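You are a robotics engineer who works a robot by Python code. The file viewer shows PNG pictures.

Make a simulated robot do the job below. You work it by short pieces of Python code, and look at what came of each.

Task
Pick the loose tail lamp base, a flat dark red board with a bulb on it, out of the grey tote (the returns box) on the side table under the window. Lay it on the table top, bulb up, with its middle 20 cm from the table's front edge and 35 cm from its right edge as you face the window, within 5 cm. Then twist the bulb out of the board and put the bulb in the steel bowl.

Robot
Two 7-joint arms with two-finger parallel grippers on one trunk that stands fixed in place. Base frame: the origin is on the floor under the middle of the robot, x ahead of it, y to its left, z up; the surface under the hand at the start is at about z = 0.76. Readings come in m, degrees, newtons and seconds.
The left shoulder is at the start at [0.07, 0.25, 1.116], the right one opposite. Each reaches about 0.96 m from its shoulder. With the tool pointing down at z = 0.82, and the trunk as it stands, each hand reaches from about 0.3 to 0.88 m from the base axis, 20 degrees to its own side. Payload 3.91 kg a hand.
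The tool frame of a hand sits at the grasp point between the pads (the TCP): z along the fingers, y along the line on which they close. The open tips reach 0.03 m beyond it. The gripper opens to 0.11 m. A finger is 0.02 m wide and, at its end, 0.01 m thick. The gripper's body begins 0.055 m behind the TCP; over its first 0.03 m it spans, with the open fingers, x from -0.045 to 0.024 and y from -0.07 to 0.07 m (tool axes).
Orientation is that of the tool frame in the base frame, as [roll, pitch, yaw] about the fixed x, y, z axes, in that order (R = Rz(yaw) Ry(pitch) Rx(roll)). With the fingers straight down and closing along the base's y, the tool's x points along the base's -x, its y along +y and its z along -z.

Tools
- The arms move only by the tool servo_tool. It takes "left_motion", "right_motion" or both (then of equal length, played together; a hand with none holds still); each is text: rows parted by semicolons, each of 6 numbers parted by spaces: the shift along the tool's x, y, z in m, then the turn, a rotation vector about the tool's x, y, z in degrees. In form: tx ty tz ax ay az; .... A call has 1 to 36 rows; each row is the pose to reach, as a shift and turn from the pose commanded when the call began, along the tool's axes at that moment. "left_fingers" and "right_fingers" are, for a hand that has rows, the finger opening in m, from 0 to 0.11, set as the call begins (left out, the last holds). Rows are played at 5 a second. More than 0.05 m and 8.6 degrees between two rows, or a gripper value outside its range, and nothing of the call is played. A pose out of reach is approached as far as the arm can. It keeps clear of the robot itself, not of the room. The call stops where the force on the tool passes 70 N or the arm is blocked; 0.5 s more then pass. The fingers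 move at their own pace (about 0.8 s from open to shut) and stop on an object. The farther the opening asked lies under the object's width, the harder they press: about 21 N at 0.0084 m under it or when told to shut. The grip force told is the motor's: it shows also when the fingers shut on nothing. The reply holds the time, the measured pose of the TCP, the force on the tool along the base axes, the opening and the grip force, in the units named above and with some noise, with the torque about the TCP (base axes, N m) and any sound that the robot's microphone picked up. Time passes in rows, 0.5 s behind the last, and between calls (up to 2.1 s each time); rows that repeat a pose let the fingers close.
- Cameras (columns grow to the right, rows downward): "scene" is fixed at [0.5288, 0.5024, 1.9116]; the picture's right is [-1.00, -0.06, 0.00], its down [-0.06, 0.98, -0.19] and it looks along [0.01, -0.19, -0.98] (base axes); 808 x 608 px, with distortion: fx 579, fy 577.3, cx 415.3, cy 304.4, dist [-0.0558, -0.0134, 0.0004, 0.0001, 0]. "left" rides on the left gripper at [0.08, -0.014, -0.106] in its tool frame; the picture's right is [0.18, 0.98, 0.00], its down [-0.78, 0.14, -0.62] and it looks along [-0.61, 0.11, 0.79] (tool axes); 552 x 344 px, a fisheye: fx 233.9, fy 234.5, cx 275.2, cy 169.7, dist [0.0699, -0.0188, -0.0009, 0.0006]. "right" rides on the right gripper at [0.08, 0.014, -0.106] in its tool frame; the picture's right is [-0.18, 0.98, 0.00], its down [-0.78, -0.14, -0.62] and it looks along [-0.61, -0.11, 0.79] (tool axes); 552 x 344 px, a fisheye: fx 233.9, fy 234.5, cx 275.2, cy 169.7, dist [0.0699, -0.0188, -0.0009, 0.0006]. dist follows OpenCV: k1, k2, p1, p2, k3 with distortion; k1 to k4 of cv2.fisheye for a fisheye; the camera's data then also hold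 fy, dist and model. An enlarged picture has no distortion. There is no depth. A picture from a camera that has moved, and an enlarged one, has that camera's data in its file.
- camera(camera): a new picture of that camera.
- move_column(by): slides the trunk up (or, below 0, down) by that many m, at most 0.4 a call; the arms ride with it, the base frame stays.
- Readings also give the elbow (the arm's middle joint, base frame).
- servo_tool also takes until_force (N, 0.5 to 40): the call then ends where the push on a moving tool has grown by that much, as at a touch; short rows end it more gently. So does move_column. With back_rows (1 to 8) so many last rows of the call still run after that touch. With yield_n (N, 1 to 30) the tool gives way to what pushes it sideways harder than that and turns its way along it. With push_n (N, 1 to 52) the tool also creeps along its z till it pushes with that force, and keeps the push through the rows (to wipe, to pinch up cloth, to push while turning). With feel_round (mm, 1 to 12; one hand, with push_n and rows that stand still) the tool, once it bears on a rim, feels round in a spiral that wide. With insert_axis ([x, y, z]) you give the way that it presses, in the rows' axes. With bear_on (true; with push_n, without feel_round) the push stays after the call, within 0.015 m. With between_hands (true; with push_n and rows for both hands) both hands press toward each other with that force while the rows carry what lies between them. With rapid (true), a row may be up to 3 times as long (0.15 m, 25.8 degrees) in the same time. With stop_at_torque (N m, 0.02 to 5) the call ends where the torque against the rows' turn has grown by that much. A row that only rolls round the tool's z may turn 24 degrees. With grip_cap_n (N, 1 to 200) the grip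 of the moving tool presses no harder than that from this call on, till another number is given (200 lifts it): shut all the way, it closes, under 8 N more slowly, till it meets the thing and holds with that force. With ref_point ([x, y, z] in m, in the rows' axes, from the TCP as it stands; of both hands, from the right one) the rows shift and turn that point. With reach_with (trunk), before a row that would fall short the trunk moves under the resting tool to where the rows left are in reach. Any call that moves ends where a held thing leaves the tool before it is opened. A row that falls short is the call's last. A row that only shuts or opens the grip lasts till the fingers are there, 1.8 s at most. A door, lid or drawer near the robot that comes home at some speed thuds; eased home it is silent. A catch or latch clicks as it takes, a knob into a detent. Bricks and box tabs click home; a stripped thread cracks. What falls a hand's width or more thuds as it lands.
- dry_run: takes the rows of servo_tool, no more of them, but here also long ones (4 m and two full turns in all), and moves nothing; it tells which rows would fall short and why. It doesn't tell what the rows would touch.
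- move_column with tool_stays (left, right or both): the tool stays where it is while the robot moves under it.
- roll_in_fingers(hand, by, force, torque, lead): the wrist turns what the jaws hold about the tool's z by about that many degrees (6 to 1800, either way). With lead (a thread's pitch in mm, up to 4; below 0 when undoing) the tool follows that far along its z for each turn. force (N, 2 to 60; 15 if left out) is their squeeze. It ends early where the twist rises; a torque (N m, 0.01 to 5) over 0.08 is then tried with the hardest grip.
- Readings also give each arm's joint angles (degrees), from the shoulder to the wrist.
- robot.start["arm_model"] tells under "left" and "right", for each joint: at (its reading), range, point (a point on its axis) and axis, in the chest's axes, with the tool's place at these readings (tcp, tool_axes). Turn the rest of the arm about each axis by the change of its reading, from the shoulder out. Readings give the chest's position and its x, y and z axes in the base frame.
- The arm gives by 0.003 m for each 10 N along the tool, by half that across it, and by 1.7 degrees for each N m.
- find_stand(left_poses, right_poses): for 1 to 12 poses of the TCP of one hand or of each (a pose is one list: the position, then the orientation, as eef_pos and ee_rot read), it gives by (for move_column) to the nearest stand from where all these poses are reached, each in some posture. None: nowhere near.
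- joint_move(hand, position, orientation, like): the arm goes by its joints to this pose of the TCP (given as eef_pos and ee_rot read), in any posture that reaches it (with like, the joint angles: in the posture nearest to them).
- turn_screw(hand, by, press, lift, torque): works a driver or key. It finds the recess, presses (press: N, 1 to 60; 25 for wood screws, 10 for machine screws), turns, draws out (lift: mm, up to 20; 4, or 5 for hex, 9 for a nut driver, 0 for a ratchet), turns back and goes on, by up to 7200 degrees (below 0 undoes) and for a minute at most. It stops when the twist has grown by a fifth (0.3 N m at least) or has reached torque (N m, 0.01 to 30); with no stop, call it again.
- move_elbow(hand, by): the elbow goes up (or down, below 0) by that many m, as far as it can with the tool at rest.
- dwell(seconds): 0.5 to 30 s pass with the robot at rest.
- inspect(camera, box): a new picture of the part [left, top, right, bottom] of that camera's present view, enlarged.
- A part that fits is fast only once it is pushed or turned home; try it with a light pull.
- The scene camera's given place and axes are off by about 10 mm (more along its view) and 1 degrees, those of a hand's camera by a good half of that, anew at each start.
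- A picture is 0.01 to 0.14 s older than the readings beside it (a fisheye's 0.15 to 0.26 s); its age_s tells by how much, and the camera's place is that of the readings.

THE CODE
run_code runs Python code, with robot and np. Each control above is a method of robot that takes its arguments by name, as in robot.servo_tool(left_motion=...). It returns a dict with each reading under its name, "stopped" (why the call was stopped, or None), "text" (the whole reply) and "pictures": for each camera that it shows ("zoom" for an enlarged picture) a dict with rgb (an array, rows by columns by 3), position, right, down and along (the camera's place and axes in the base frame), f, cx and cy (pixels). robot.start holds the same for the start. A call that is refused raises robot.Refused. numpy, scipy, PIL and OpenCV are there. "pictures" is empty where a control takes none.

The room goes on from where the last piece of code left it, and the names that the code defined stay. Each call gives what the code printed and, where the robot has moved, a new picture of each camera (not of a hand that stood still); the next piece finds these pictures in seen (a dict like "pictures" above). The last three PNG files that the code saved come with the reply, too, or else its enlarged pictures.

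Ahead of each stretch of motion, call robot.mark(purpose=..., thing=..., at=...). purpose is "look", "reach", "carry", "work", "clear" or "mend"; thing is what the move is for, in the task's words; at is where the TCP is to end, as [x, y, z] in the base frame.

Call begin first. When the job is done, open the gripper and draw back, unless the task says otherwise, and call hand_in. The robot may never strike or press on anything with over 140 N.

Request:
begin()

```text
The code runs in /workdir/runs/start0.
time: 0.0
left_eef_pos: [0.3658, 0.5682, 1.0165]
left_ee_rot: [180.0, 0.0, 180.0]
left_force: [-0.3, -0.3, 0.0]
left_moment: [0.02, 0.0, 0.01]
left_grip_width: 0.11
left_gripper_force: 0.2
left_joint angles: [29.5, 116.9, -33.6, 116.5, 110.5, -78.7, 10.4]
left_elbow: [-0.0014, 0.6121, 1.2753]
right_eef_pos: [0.5783, 0.0107, 1.1029]
right_ee_rot: [-179.9, 0.0, 179.9]
right_force: [0.5, -0.7, 0.0]
right_moment: [-0.01, 0.02, -0.01]
right_grip_width: 0.1099
right_gripper_force: 0.0
right_joint angles: [106.8, 14.8, -86.0, 85.2, -74.5, 99.3, -107.7]
right_elbow: [0.4443, -0.3333, 1.2299]
trunk travel left (down, up): [-0.551, 0.389]
chest position: [0.0034, 0.0017, 1.1162]
chest axes: [[1.0, 0.0, -0.003], [0.0, 1.0, -0.0018], [0.003, 0.0018, 1.0]]
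at 0 s; pictures: scene, right, left
```

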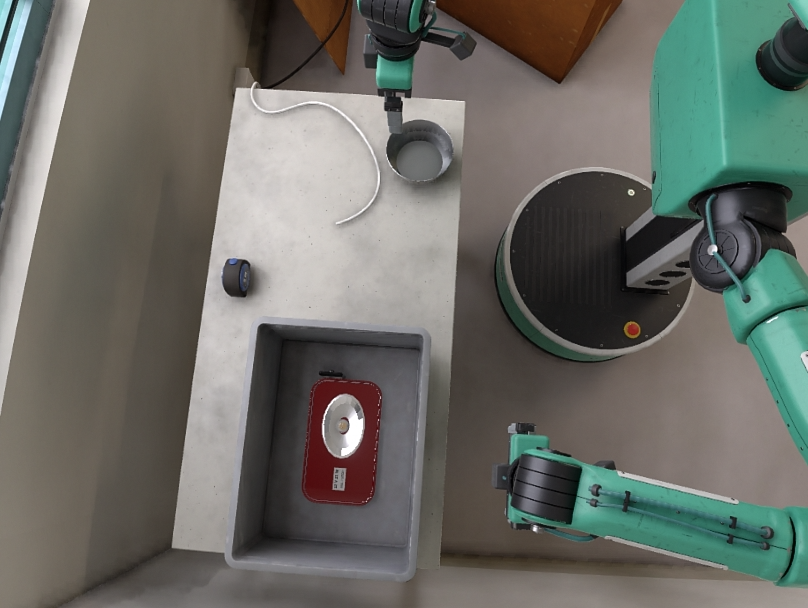

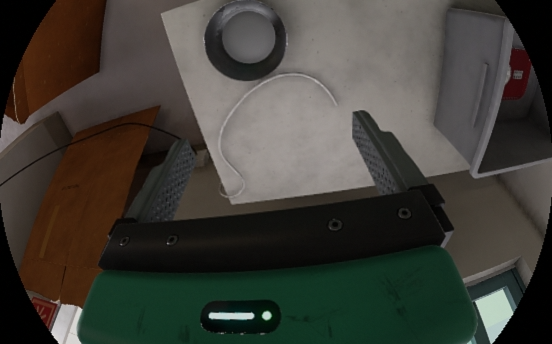

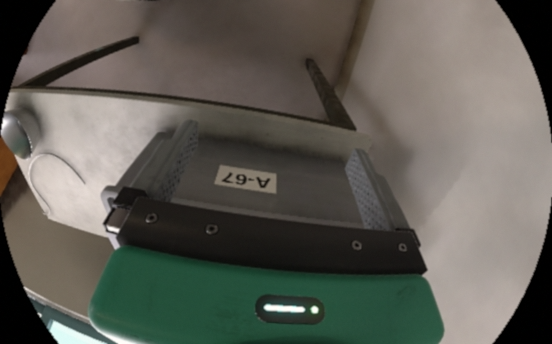

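```python
import pprint
print(robot.start.keys())
for k,v in robot.start['pictures'].items():
    print(k,{a:b for a,b in v.items() if a!='rgb'})
pprint.pprint(robot.start['arm_model'])
r=robot.inspect(camera='scene',box=[270,350,430,520])
print(r['text'])
print({a:b for a,b in r['pictures']['zoom'].items() if a!='rgb'}, r['pictures']['zoom']['rgb'].shape)
z1=r['pictures']['zoom']
r=robot.inspect(camera='scene',box=[300,360,400,470])
z2=r['pictures']['zoom']
r=robot.inspect(camera='scene',box=[200,50,500,330])
z3=r['pictures']['zoom']
```

```text
dict_keys(['stopped', 'text', 'time', 'left_eef_pos', 'left_ee_rot', 'left_force', 'left_moment', 'left_grip_width', 'left_gripper_force', 'left_joint angles', 'left_elbow', 'right_eef_pos', 'right_ee_rot', 'right_force', 'right_moment', 'right_grip_width', 'right_gripper_force', 'right_joint angles', 'right_elbow', 'trunk travel left (down, up)', 'chest position', 'chest axes', 'pictures', 'arm_model'])
scene {'position': array([0.5288, 0.5024, 1.9116]), 'right': array([-0.9981, -0.0622,  0.    ]), 'down': array([-0.0611,  0.9803, -0.1879]), 'along': array([ 0.0117, -0.1876, -0.9822]), 'f': 579.0, 'cx': 415.3, 'cy': 304.4, 'fy': 577.3, 'dist': array([-0.0558, -0.0134,  0.0004,  0.0001,  0.    ]), 'model': 'radial', 'age_s': 0.034}
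right {'position': array([0.4974, 0.0256, 1.2086]), 'right': array([ 0.1775,  0.9842, -0.0018]), 'down': array([ 0.7765, -0.139 ,  0.6145]), 'along': array([ 0.6045, -0.1105, -0.7889]), 'f': 233.9, 'cx': 275.2, 'cy': 169.7, 'fy': 234.5, 'dist': array([ 0.0699, -0.0188, -0.0009,  0.0006]), 'model': 'fisheye', 'age_s': 0.185}
left {'position': array([0.2848, 0.5517, 1.121 ]), 'right': array([-0.1778,  0.9841, -0.0016]), 'down': array([0.7752, 0.1411, 0.6156]), 'along': array([ 0.6061,  0.1082, -0.788 ]), 'f': 233.9, 'cx': 275.2, 'cy': 169.7, 'fy': 234.5, 'dist': array([ 0.0699, -0.0188, -0.0009,  0.0006]), 'model': 'fisheye', 'age_s': 0.236}
{'left': {'at': [29.51, 116.95, -33.58, 116.54, 110.46, -78.71, 10.38],
          'axis': [[0.0, -1.0, -0.0018],
                   [0.8688, -0.0009, 0.4952],
                   [0.2244, -0.8907, -0.3953],
                   [-0.1128, 0.3792, -0.9184],
                   [-0.9662, 0.1737, 0.1904],
                   [-0.1777, -0.9841, -0.0039],
                   [-0.0062, -0.0029, 1.0]],
          'point': [[0.0667, 0.1724, 0.0008],
                    [0.0667, 0.248, 0.001],
                    [0.0397, 0.3549, 0.0484],
                    [-0.0037, 0.6093, 0.1588],
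                    [0.1153, 0.6069, 0.1432],
                    [0.3584, 0.5632, 0.0953],
                    [0.3587, 0.5634, 0.0403]],
          'range': [[-66.0, 170.0],
                    [-23.0, 147.0],
                    [-147.0, 147.0],
                    [2.0, 144.0],
                    [-164.0, 164.0],
                    [-115.0, 115.0],
                    [-172.0, 172.0]],
          'slides': [False, False, False, False, False, False, False],
          'tcp': [0.3596, 0.5637, -0.0947],
          'tool_axes': [[-1.0, -0.0024, -0.0062],
                        [-0.0025, 1.0, 0.0029],
                        [0.0062, 0.0029, -1.0]]},
 'right': {'at': [106.75, 14.83, -86.03, 85.24, -74.45, 99.28, -107.75],
           'axis': [[0.0, -1.0, -0.0018],
                    [0.2911, 0.0017, -0.9567],
                    [0.9248, -0.2565, 0.2809],
                    [-0.3074, -0.0687, 0.9491],
                    [0.3002, 0.9395, 0.1652],
                    [-0.9523, 0.305, -0.0039],
                    [0.0049, 0.0026, -1.0]],
           'point': [[0.0667, -0.1764, 0.0002],
                     [0.0667, -0.252, 0.0001],
                     [0.1776, -0.2828, 0.0338],
                     [0.4411, -0.3353, 0.1153],
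                     [0.4947, -0.2308, 0.1402],
                     [0.5702, 0.0055, 0.1818],
                     [0.5705, 0.0057, 0.1268]],
           'range': [[-66.0, 170.0],
                     [-23.0, 147.0],
                     [-147.0, 147.0],
                     [2.0, 144.0],
                     [-164.0, 164.0],
                     [-115.0, 115.0],
                     [-172.0, 172.0]],
           'slides': [False, False, False, False, False, False, False],
           'tcp': [0.5711, 0.006, -0.0082],
           'tool_axes': [[-1.0, 0.0002, -0.0049],
                         [0.0002, 1.0, 0.0026],
                         [0.0049, 0.0026, -1.0]]}}
3.52 times; it has an f, cx and cy of its own
{'position': array([0.5288, 0.5024, 1.9116]), 'right': array([-0.9981, -0.0622,  0.    ]), 'down': array([-0.0611,  0.9803, -0.1879]), 'along': array([ 0.0117, -0.1876, -0.9822]), 'f': 2038.7, 'cx': 636.7, 'cy': -161.2, 'age_s': 0.034} (609, 808, 3)
at 0 s; pictures: 002_zoom.png, 003_zoom.png, 004_zoom.png
```

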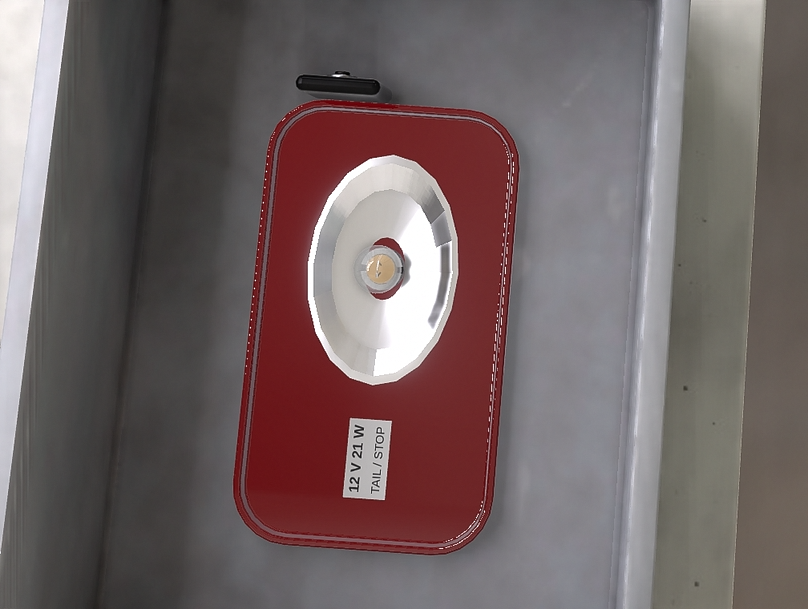

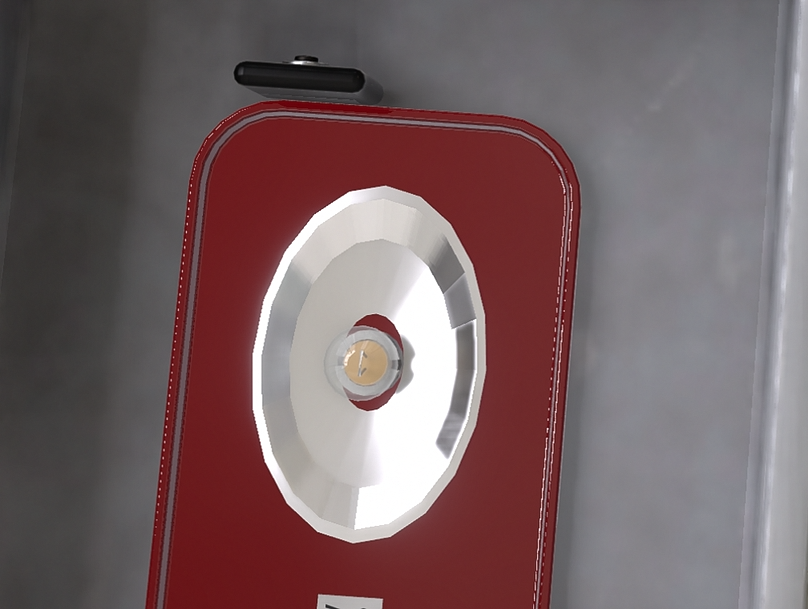

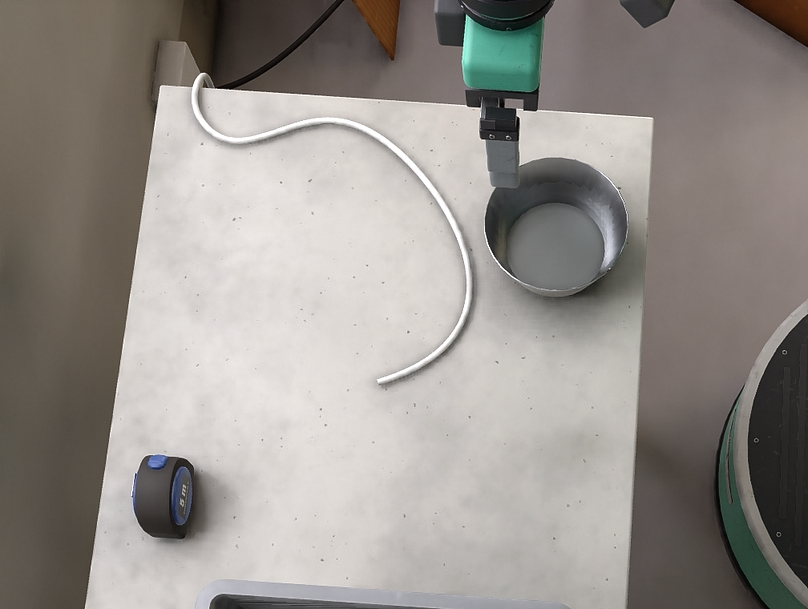

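```python
import cv2
from PIL import Image
from scipy.spatial.transform import Rotation as Rot, Slerp
def ray(p,u,v):
    m=p.get('model'); fx=p['f']; fy=p.get('fy',fx)
    K=np.array([[fx,0,p['cx']],[0,fy,p['cy']],[0,0,1.]])
    pt=np.array([[[u,v]]],float)
    if m=='fisheye': x,y=cv2.fisheye.undistortPoints(pt,K,np.array(p['dist'],float))[0,0]
    elif m=='radial': x,y=cv2.undistortPoints(pt,K,np.array(p['dist'],float))[0,0]
    else: x,y=(u-p['cx'])/fx,(v-p['cy'])/fy
    d=x*np.array(p['right'])+y*np.array(p['down'])+np.array(p['along'])
    return np.array(p['position']),d/np.linalg.norm(d)
def onz(p,u,v,z):
    o,d=ray(p,u,v); return o+d*(z-o[2])/d[2]
def proj(p,P):
    q=np.array(P,float)-p['position']; c=np.array([q@p['right'],q@p['down'],q@p['along']])
    m=p.get('model'); fx=p['f']; fy=p.get('fy',fx)
    K=np.array([[fx,0,p['cx']],[0,fy,p['cy']],[0,0,1.]])
    if m=='fisheye': return cv2.fisheye.projectPoints(c.reshape(1,1,3),np.zeros(3),np.zeros(3),K,np.array(p['dist'],float))[0][0,0]
    if m=='radial': return cv2.projectPoints(c.reshape(1,1,3),np.zeros(3),np.zeros(3),K,np.array(p['dist'],float))[0][0,0]
    return np.array([fx*c[0]/c[2]+p['cx'],fy*c[1]/c[2]+p['cy']])
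def tri(*obs):
    A=np.zeros((3,3));b=np.zeros(3);rs=[]
    for p,u,v in obs:
        o,d=ray(p,u,v);M=np.eye(3)-np.outer(d,d);A+=M;b+=M@o;rs.append((o,M))
    X=np.linalg.solve(A,b)
    return X,[np.linalg.norm(M@(X-o)) for o,M in rs]
np.set_printoptions(precision=4,suppress=True)
S0=robot.start['pictures']['scene'];R0=robot.start['pictures']['right'];L0=robot.start['pictures']['left']
for n,(u,v) in dict(FR=(465,101),BR=(236,88),BL=(172,548),FL=(440,568)).items(): print(n,onz(S0,u,v,0.76))
print(onz(z3,653,118,.76),onz(z3,160,86,.76))
print(tri((S0,465,101),(R0,161,14)),tri((S0,236,88),(R0,231,204)),tri((S0,337,223),(R0,337,105)))
for n,(u,v) in dict(a=(268,130),b=(520,160),c=(234,500),d=(490,510),e=(400,104),f=(370,549),bulb=(381,269),t1=(297,82),t2=(380,87)).items(): print(n,onz(z1,u,v,0.775))
zr=robot.inspect(camera='right',box=[430,0,552,180])['pictures']['zoom']
zr2=robot.inspect(camera='right',box=[150,0,380,210])['pictures']['zoom']
zl=robot.inspect(camera='left',box=[80,60,430,270])['pictures']['zoom']
```

```text
FR [ 0.4622 -0.1784  0.76  ]
BR [ 0.9697 -0.1819  0.76  ]
BL [0.9776 0.7862 0.76  ]
FL [0.4646 0.7855 0.76  ]
[ 0.462  -0.1774  0.76  ] [ 0.9694 -0.1818  0.76  ]
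(array([ 0.4585, -0.1596,  0.7971]), [np.float64(0.006314668525782786), np.float64(0.006314668525782777)]) (array([ 0.9857, -0.2048,  0.7147]), [np.float64(0.003498763989485083), np.float64(0.003498763989485125)]) (array([0.7118, 0.1187, 0.7446]), [np.float64(0.007855753175622447), np.float64(0.00785575317562252)])
a [0.7355 0.4615 0.775 ]
b [0.5953 0.4692 0.775 ]
c [0.7348 0.6578 0.775 ]
d [0.5978 0.6544 0.775 ]
e [0.6639 0.4427 0.775 ]
f [0.6601 0.6782 0.775 ]
bulb [0.6667 0.5325 0.775 ]
t1 [0.7219 0.4342 0.775 ]
t2 [0.6757 0.4341 0.775 ]
at 0 s; pictures: 005_zoom.png, 006_zoom.png, 007_zoom.png
```

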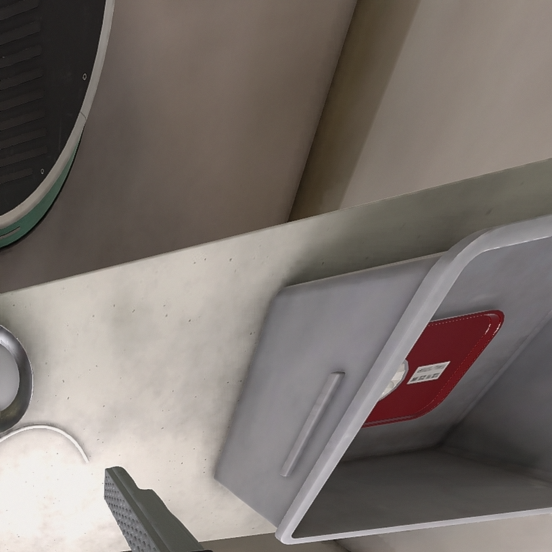

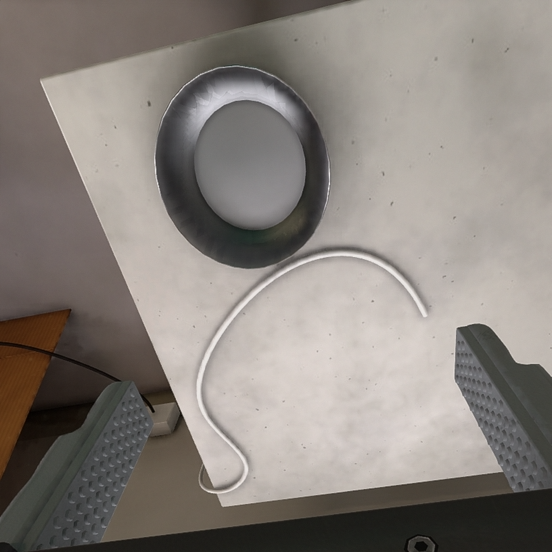

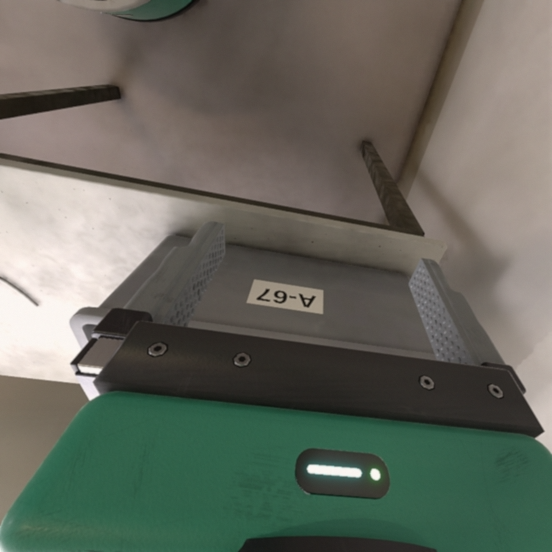

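```python
zt=robot.inspect(camera='scene',box=[210,300,450,595])['pictures']['zoom']
ztab=robot.inspect(camera='scene',box=[305,355,365,400])['pictures']['zoom']
zg=robot.inspect(camera='scene',box=[330,0,490,150])['pictures']['zoom']
for uv in [(379,381),(430,358),(460,325),(469,280),(450,220),(400,155),(335,120)]: print(onz(z3,*uv,0.763))
print('bowl',onz(z3,556,246,0.763),onz(z3,556,226,0.82),onz(z3,485,226,0.82),onz(z3,628,226,0.82))
print('tape',onz(z3,195,500,0.79),onz(z3,165,455,0.79),onz(z3,165,540,0.79))
print(tri((S0,254,318),(zr,279,541)))
print(tri((z1,367,459),(zr,429,373)))
```

```text
[0.7164 0.1214 0.763 ]
[0.6686 0.0947 0.763 ]
[0.6418 0.0589 0.763 ]
[0.6364 0.0113 0.763 ]
[ 0.6602 -0.0514  0.763 ]
[ 0.7162 -0.1188  0.763 ]
[ 0.7856 -0.1532  0.763 ]
bowl [ 0.5524 -0.0301  0.763 ] [ 0.5525 -0.024   0.82  ] [ 0.6199 -0.0198  0.82  ] [ 0.4841 -0.0283  0.82  ]
tape [0.8737 0.2572 0.79  ] [0.9069 0.2156 0.79  ] [0.8971 0.2969 0.79  ]
(array([0.8089, 0.3607, 0.9255]), [np.float64(0.010172964450722988), np.float64(0.010172964450722868)])
(array([0.6586, 0.636 , 0.7564]), [np.float64(0.009392729187407594), np.float64(0.009392729187407706)])
at 0 s; pictures: 008_zoom.png, 009_zoom.png, 010_zoom.png
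```

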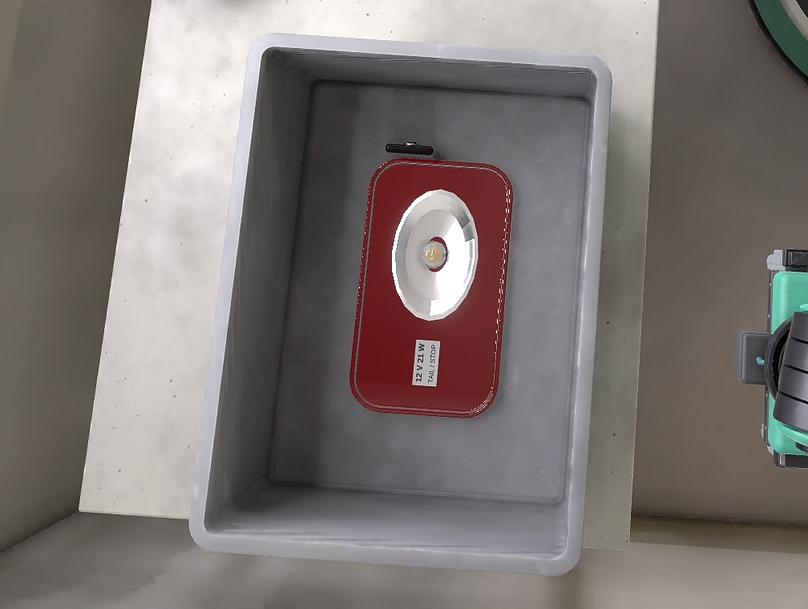

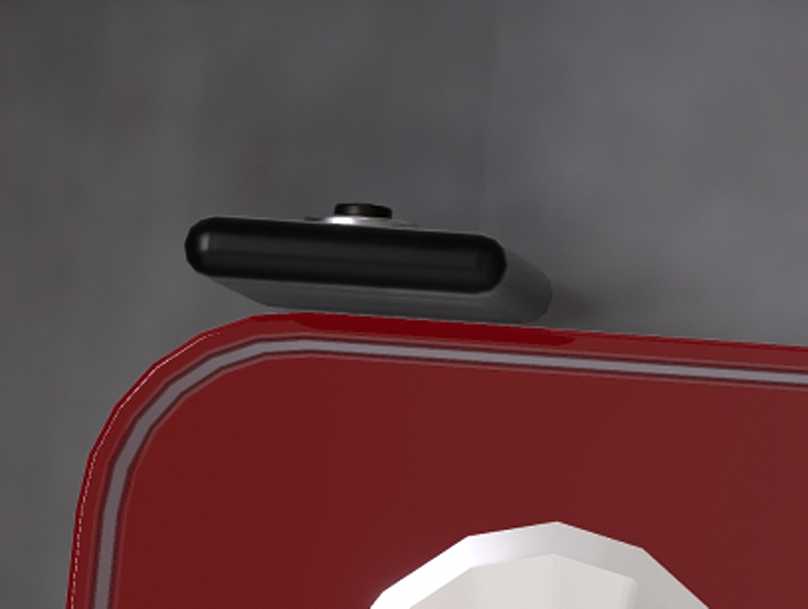

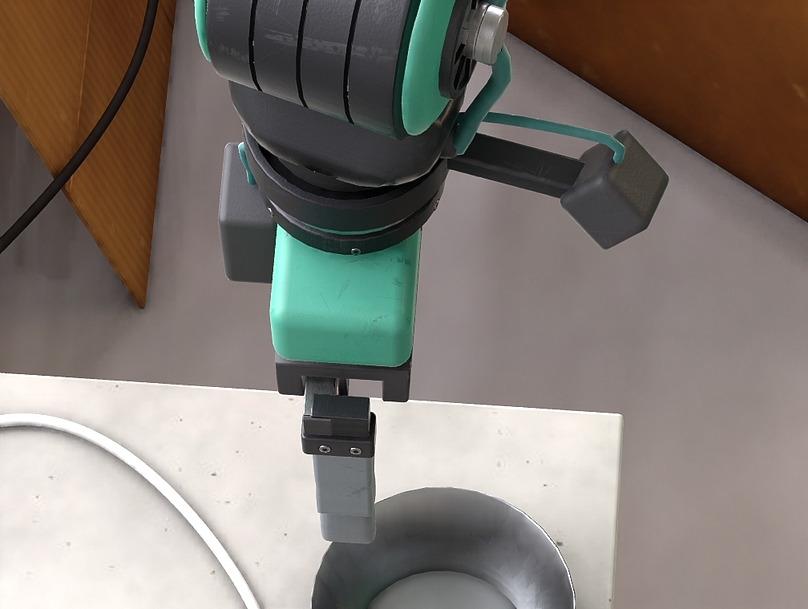

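```python
print(proj(zg,[0.5783,0.0757,1.0729]), onz(zg,349,542,1.0729))
for z in (0.91,0.93,0.95):
    print(z,'outer',[onz(zt,*uv,z)[:2] for uv in [(440,43),(222,290),(597,310),(385,563)]],'inner',[onz(zt,*uv,z)[:2] for uv in [(440,57),(234,290),(583,310),(385,546)]])
print('floor',[onz(zt,*uv,.765)[:2] for uv in [(314,80),(590,98),(268,484),(565,503)]])
last={'r':robot.start}
def pose(h,r=None):
    r=r or last['r']
    return np.array(r[h+'_eef_pos']),Rot.from_euler('xyz',r[h+'_ee_rot'],degrees=True)
def rows_from(h,poses):
    p0,R0_=pose(h)
    out=[]
    for p,R in poses:
        t=R0_.inv().apply(np.array(p)-p0); a=(R0_.inv()*R).as_rotvec(degrees=True)
        out.append(' '.join('%.5f'%x for x in t)+' '+' '.join('%.3f'%x for x in a))
    return '; '.join(out)
from scipy.interpolate import PchipInterpolator
def path(h,wps,n=None,v=0.03,w=6.0,ease=True):
    p0,R0_=pose(h)
    P=[p0]+[np.array(a[0],float) for a in wps]; Rs=[R0_]
    for a in wps: Rs.append(a[1] if a[1] is not None else Rs[-1])
    seg=[max(np.linalg.norm(P[i+1]-P[i])/v,np.degrees((Rs[i].inv()*Rs[i+1]).magnitude())/w,1e-3) for i in range(len(wps))]
    s=np.r_[0,np.cumsum(seg)]
    if n is None: n=int(np.ceil(s[-1]*1.25))+1
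    t=np.arange(1,n+1)/n
    if ease:
        a=0.2; vm=1/(1-a)
        t=np.where(t<a,vm*t*t/(2*a),np.where(t>1-a,1-vm*(1-t)**2/(2*a),vm*(t-a/2)))
    ss=np.clip(t*s[-1],0,s[-1])
    pp=PchipInterpolator(s,np.array(P))(ss); RR=Slerp(s,Rot.concatenate(Rs))(ss)
    return [(pp[i],RR[i]) for i in range(n)]
def show(r,hs=('left','right')):
    last['r']=r
    print('t',r['time'],'stopped',r['stopped'])
    for h in hs:
        print(h,r[h+'_eef_pos'],r[h+'_ee_rot'],'F',r[h+'_force'],'M',r[h+'_moment'],'w',r[h+'_grip_width'],r[h+'_gripper_force'],'q',r[h+'_joint angles'],'el',r[h+'_elbow'])
    ex={k:v for k,v in r.items() if k not in robot.start}
    if ex: print(ex)
def Rdown(yaw): return Rot.from_euler('xyz',[180,0,yaw],degrees=True)
ps=path('left',[([0.62,0.415,1.015],Rdown(180))])
print(len(ps)); print(robot.dry_run(left_motion=rows_from('left',ps))['text'])
```

```text
[367.9661 557.1661] [0.5863 0.0696 1.0729]
0.91 outer [array([0.6605, 0.3489]), array([0.8249, 0.5689]), array([0.5107, 0.5656]), array([0.6688, 0.7729])] inner [array([0.6595, 0.3612]), array([0.8149, 0.5683]), array([0.5223, 0.5664]), array([0.67  , 0.7602])]
0.93 outer [array([0.6579, 0.352 ]), array([0.819 , 0.5676]), array([0.511 , 0.5644]), array([0.666 , 0.7675])] inner [array([0.6569, 0.364 ]), array([0.8092, 0.567 ]), array([0.5224, 0.5651]), array([0.6672, 0.755 ])]
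0.95 outer [array([0.6553, 0.3551]), array([0.8131, 0.5663]), array([0.5114, 0.5631]), array([0.6632, 0.7621])] inner [array([0.6543, 0.3669]), array([0.8035, 0.5657]), array([0.5226, 0.5638]), array([0.6643, 0.7499])]
floor [array([0.8011, 0.3715]), array([0.527 , 0.3723]), array([0.8041, 0.7505]), array([0.5273, 0.7499])]
14
every row is in reach
at 0 s; pictures: scene
```

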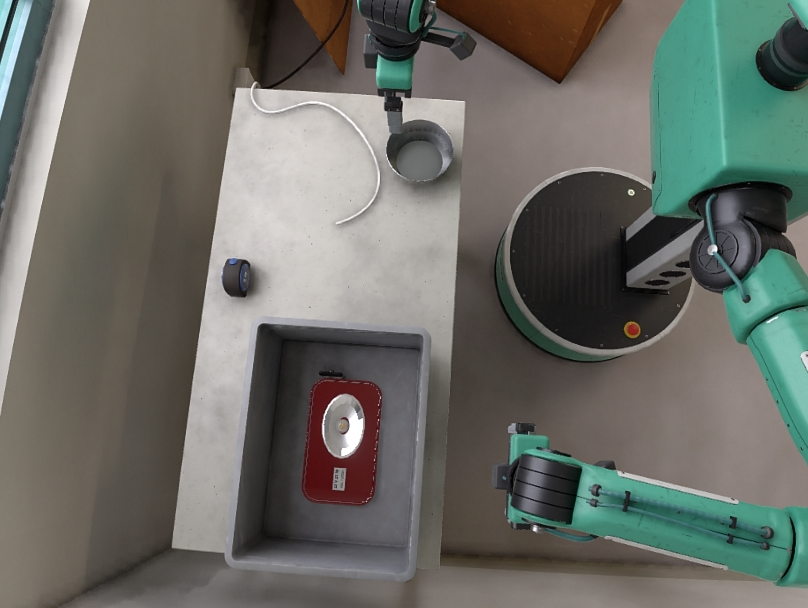

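```python
print(tri((zt,606,61),(zl,71,320)))
robot.mark(purpose='reach',thing='tail lamp base',at=[0.63,0.44,1.035])
ps=path('left',[([0.47,0.52,1.04],None),([0.63,0.44,1.035],Rdown(180))])
r=robot.servo_tool(left_motion=rows_from('left',ps));show(r)
L1=robot.camera(camera='left')['pictures']['left']
u,v=proj(L1,[0.68,0.44,0.79]);print(u,v)
a1=robot.inspect(camera='left',box=[int(u-45),int(v-45),int(u+45),int(v+45)])['pictures']['zoom']
u,v=proj(L1,[0.66,0.54,0.78]);print(u,v)
a2=robot.inspect(camera='left',box=[int(u-90),max(0,int(v-90)),int(u+90),int(v+90)])['pictures']['zoom']
a3=robot.inspect(camera='left',box=[int(u-40),max(0,int(v-40)),int(u+40),int(v+40)])['pictures']['zoom']
```

```text
(array([0.514 , 0.3568, 0.9326]), [np.float64(0.002736973462096257), np.float64(0.0027369734620963757)])
t 3.9 stopped None
left [0.6287, 0.4398, 1.0368] [-179.9, 0.0, 180.0] F [0.9, -0.2, 0.0] M [-0.03, 0.0, 0.04] w 0.11 0.1 q [-41.5, 135.0, 28.8, 84.8, 125.4, -73.8, 16.8] el [0.2737, 0.5271, 1.3213]
right [0.5784, 0.0107, 1.1031] [-179.9, 0.0, 179.9] F [0.3, 0.5, 0.2] M [-0.01, 0.01, 0.03] w 0.1099 0.0 q [106.9, 14.7, -86.0, 85.2, -74.3, 99.4, -107.6] el [0.4443, -0.3333, 1.2299]
{"left joints allow a turn about the tool's z of": [190.0, -160.0]}
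269.548246351993 98.01220043019103
332.50121425330684 96.06782074683268
at 4 s; pictures: scene, left, 015_zoom.png, 016_zoom.png, 017_zoom.png
```

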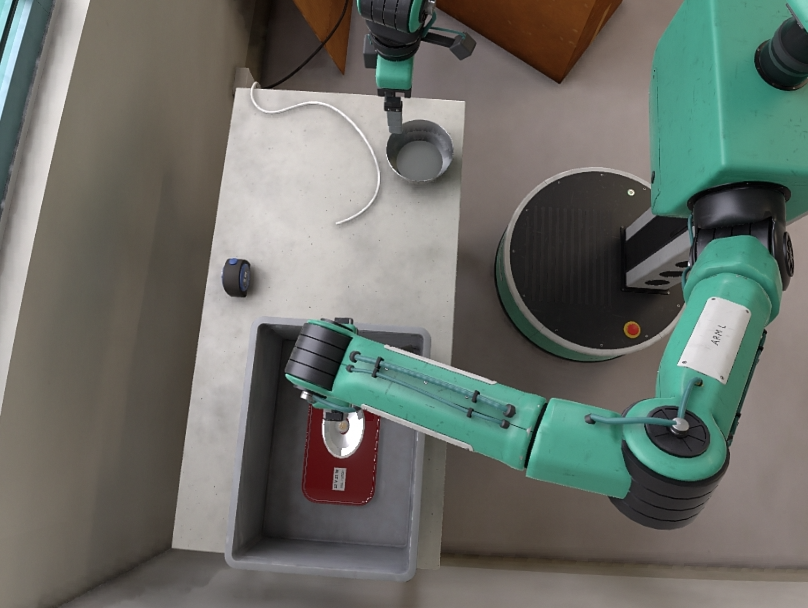

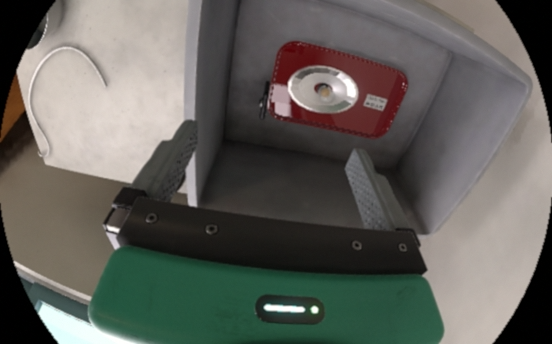

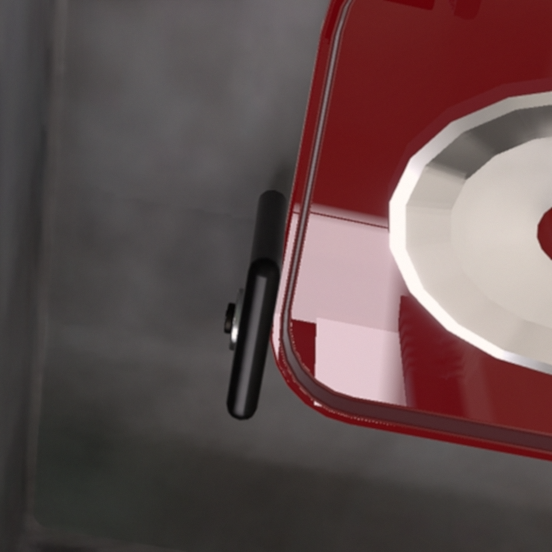

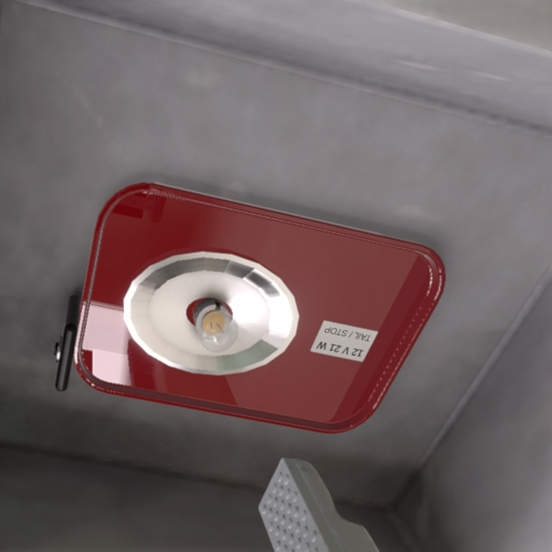

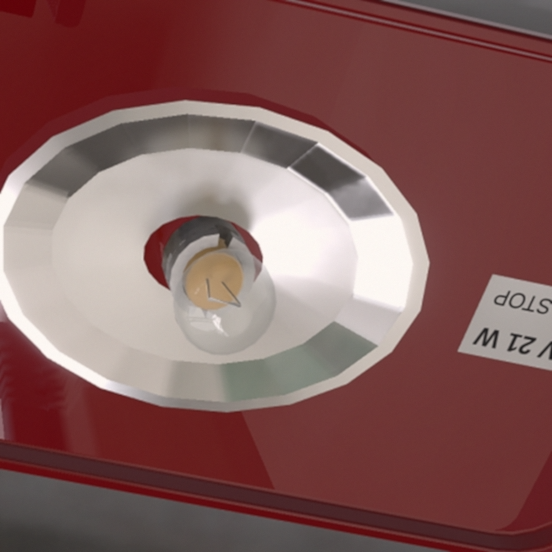

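```python
def enh(p,box,name,s=3,g=0.6):
    im=p['rgb'][box[1]:box[3],box[0]:box[2]].astype(float)/255
    im=(im**g*255).astype(np.uint8)
    Image.fromarray(im).resize((im.shape[1]*s,im.shape[0]*s),Image.BICUBIC).save(name)
enh(a1,(170,150,370,440),'e1.png',4)
enh(ztab,(150,160,620,380),'e2.png',2)
enh(a3,(130,190,310,370),'e3.png',5,1.0)
print('tab top near',tri((ztab,490,263),(a1,264,268)))
print('tab top far',tri((ztab,200,246),(a1,241,409)))
print('tab foot near',tri((ztab,552,296),(a1,271,191)))
print('stud',tri((ztab,363,204),(a1,226,317)))
print('label',tri((z1,367,459),(a2,344,341)))
print('bulb',tri((z2,362,362),(a3,224,302)))
print('refl -y',tri((z2,385,186),(a1,389,212)))
print('refl +y',tri((z2,355,543),(a3,429,262)))
```

```text
tab top near (array([0.6775, 0.4343, 0.7792]), [np.float64(4.345539621987941e-05), np.float64(4.345539621971777e-05)])
tab top far (array([0.7193, 0.4344, 0.783 ]), [np.float64(0.0003475374020209926), np.float64(0.00034753740202101335)])
tab foot near (array([0.6766, 0.4345, 0.7112]), [np.float64(0.0002598798016281601), np.float64(0.0002598798016280935)])
stud (array([0.6986, 0.4259, 0.7665]), [np.float64(0.0002089039055335328), np.float64(0.00020890390553333856)])
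label (array([0.667 , 0.6373, 0.741 ]), [np.float64(0.0029542354794118066), np.float64(0.002954235479411841)])
bulb (array([0.6673, 0.5336, 0.769 ]), [np.float64(0.001968902596980557), np.float64(0.001968902596980611)])
refl -y (array([0.6699, 0.4701, 0.7341]), [np.float64(0.0005447856066749083), np.float64(0.0005447856066747932)])
refl +y (array([0.6637, 0.6006, 0.7273]), [np.float64(0.007903546856967916), np.float64(0.007903546856967902)])
at 4 s; pictures: e1.png, e2.png, e3.png
```

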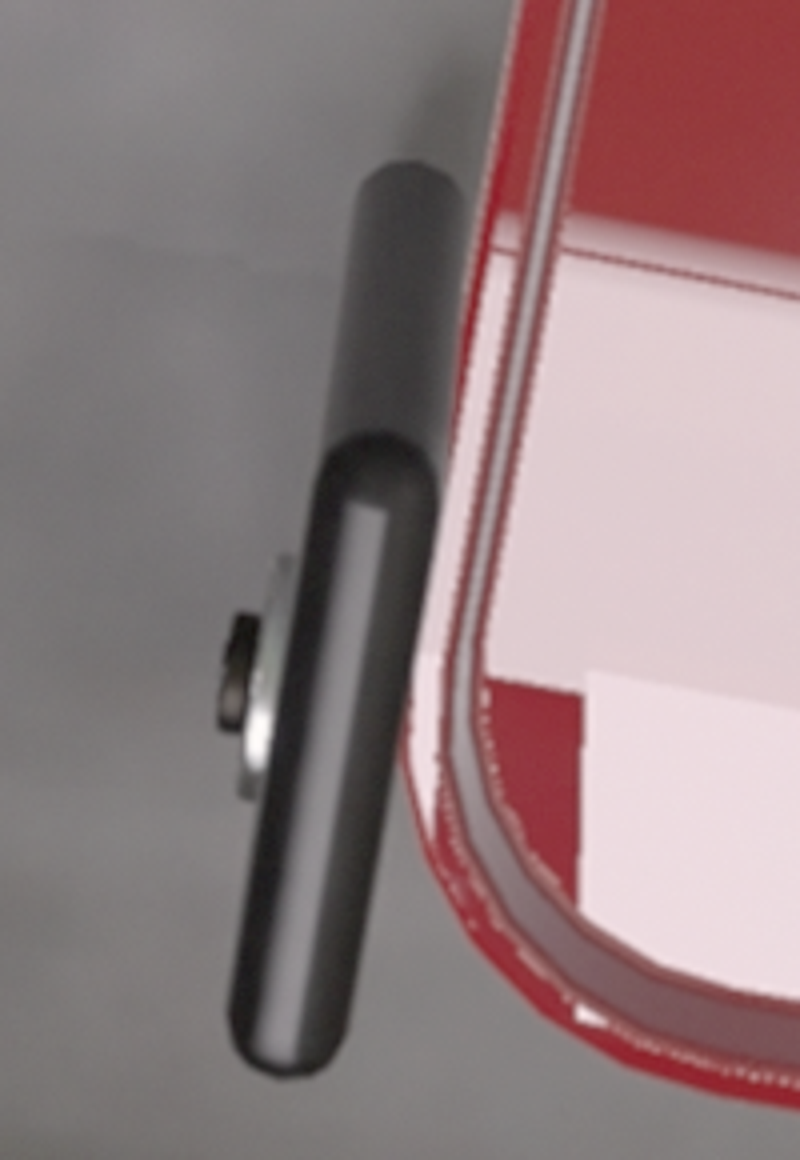

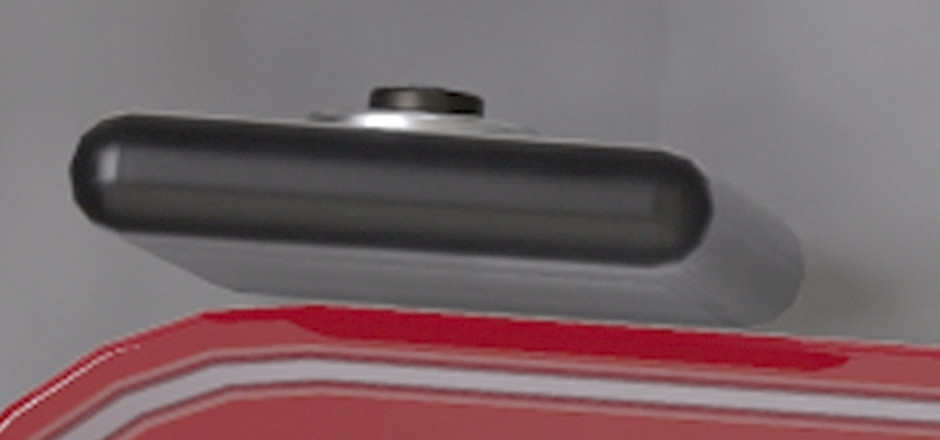

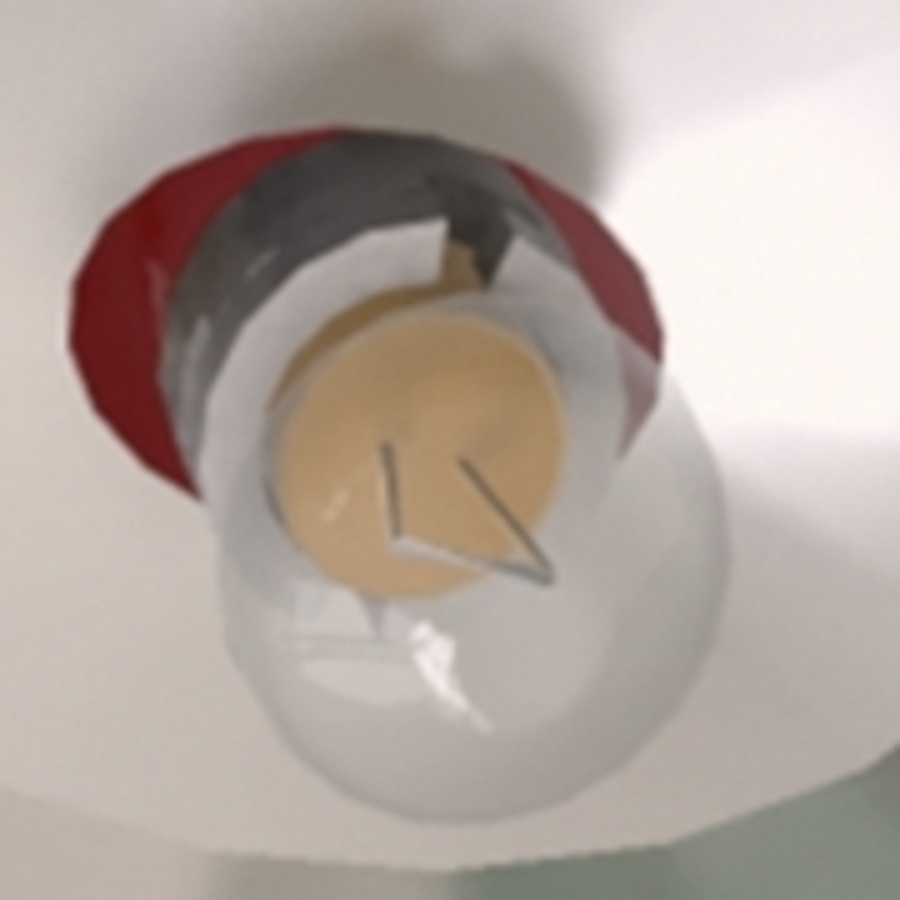

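```python
pL,RL=pose('left')
def totool(p,u,v,P,R,axis,val):
    o,d=ray(p,u,v);o=R.inv().apply(o-P);d=R.inv().apply(d);return o+d*(val-o[axis])/d[axis]
print(RL.inv().apply(L1['position']-pL))
for uv in [(426,272),(420,235),(118,243),(135,203),(443,310),(89,310),(436,280),(105,255)]: print(uv,totool(L1,*uv,pL,RL,0,0.024))
f1=robot.inspect(camera='left',box=[130,100,230,200])['pictures']['zoom']
f2=robot.inspect(camera='left',box=[320,130,420,230])['pictures']['zoom']
f3=robot.inspect(camera='left',box=[10,20,160,180])['pictures']['zoom']
```

```text
[ 0.0801 -0.0146 -0.1036]
(426, 272) [ 0.024   0.0464 -0.0738]
(420, 235) [ 0.024   0.0515 -0.0579]
(118, 243) [ 0.024  -0.048  -0.0732]
(135, 203) [ 0.024  -0.0492 -0.058 ]
(443, 310) [ 0.024   0.0476 -0.0879]
(89, 310) [ 0.024  -0.048  -0.0932]
(436, 280) [ 0.024   0.0496 -0.0771]
(105, 255) [ 0.024  -0.0501 -0.0778]
at 4 s; pictures: 019_zoom.png, 020_zoom.png, 021_zoom.png
```

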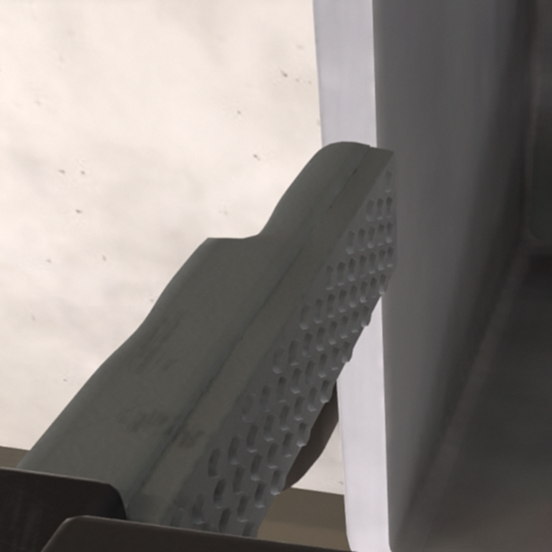

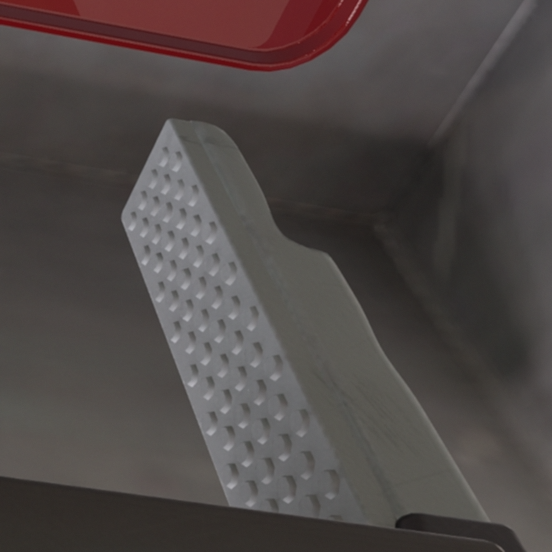

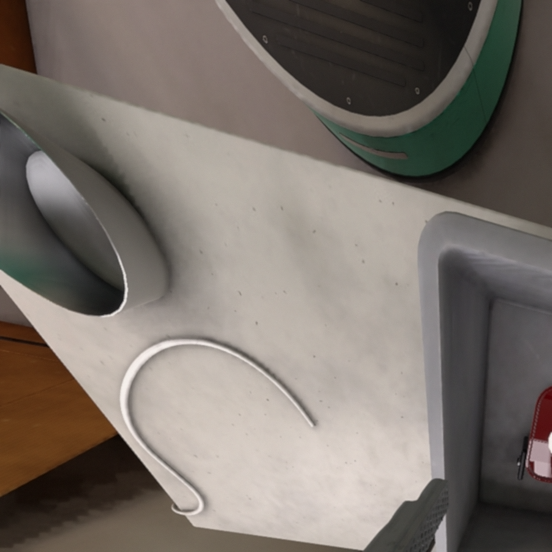

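```python
for p,n in ((L1,'L1.png'),(L0,'L0.png'),(R0,'R0.png')):
    enh(p,(0,0,552,344),n,3,0.8)
```

```text
at 4 s; pictures: L1.png, L0.png, R0.png
```

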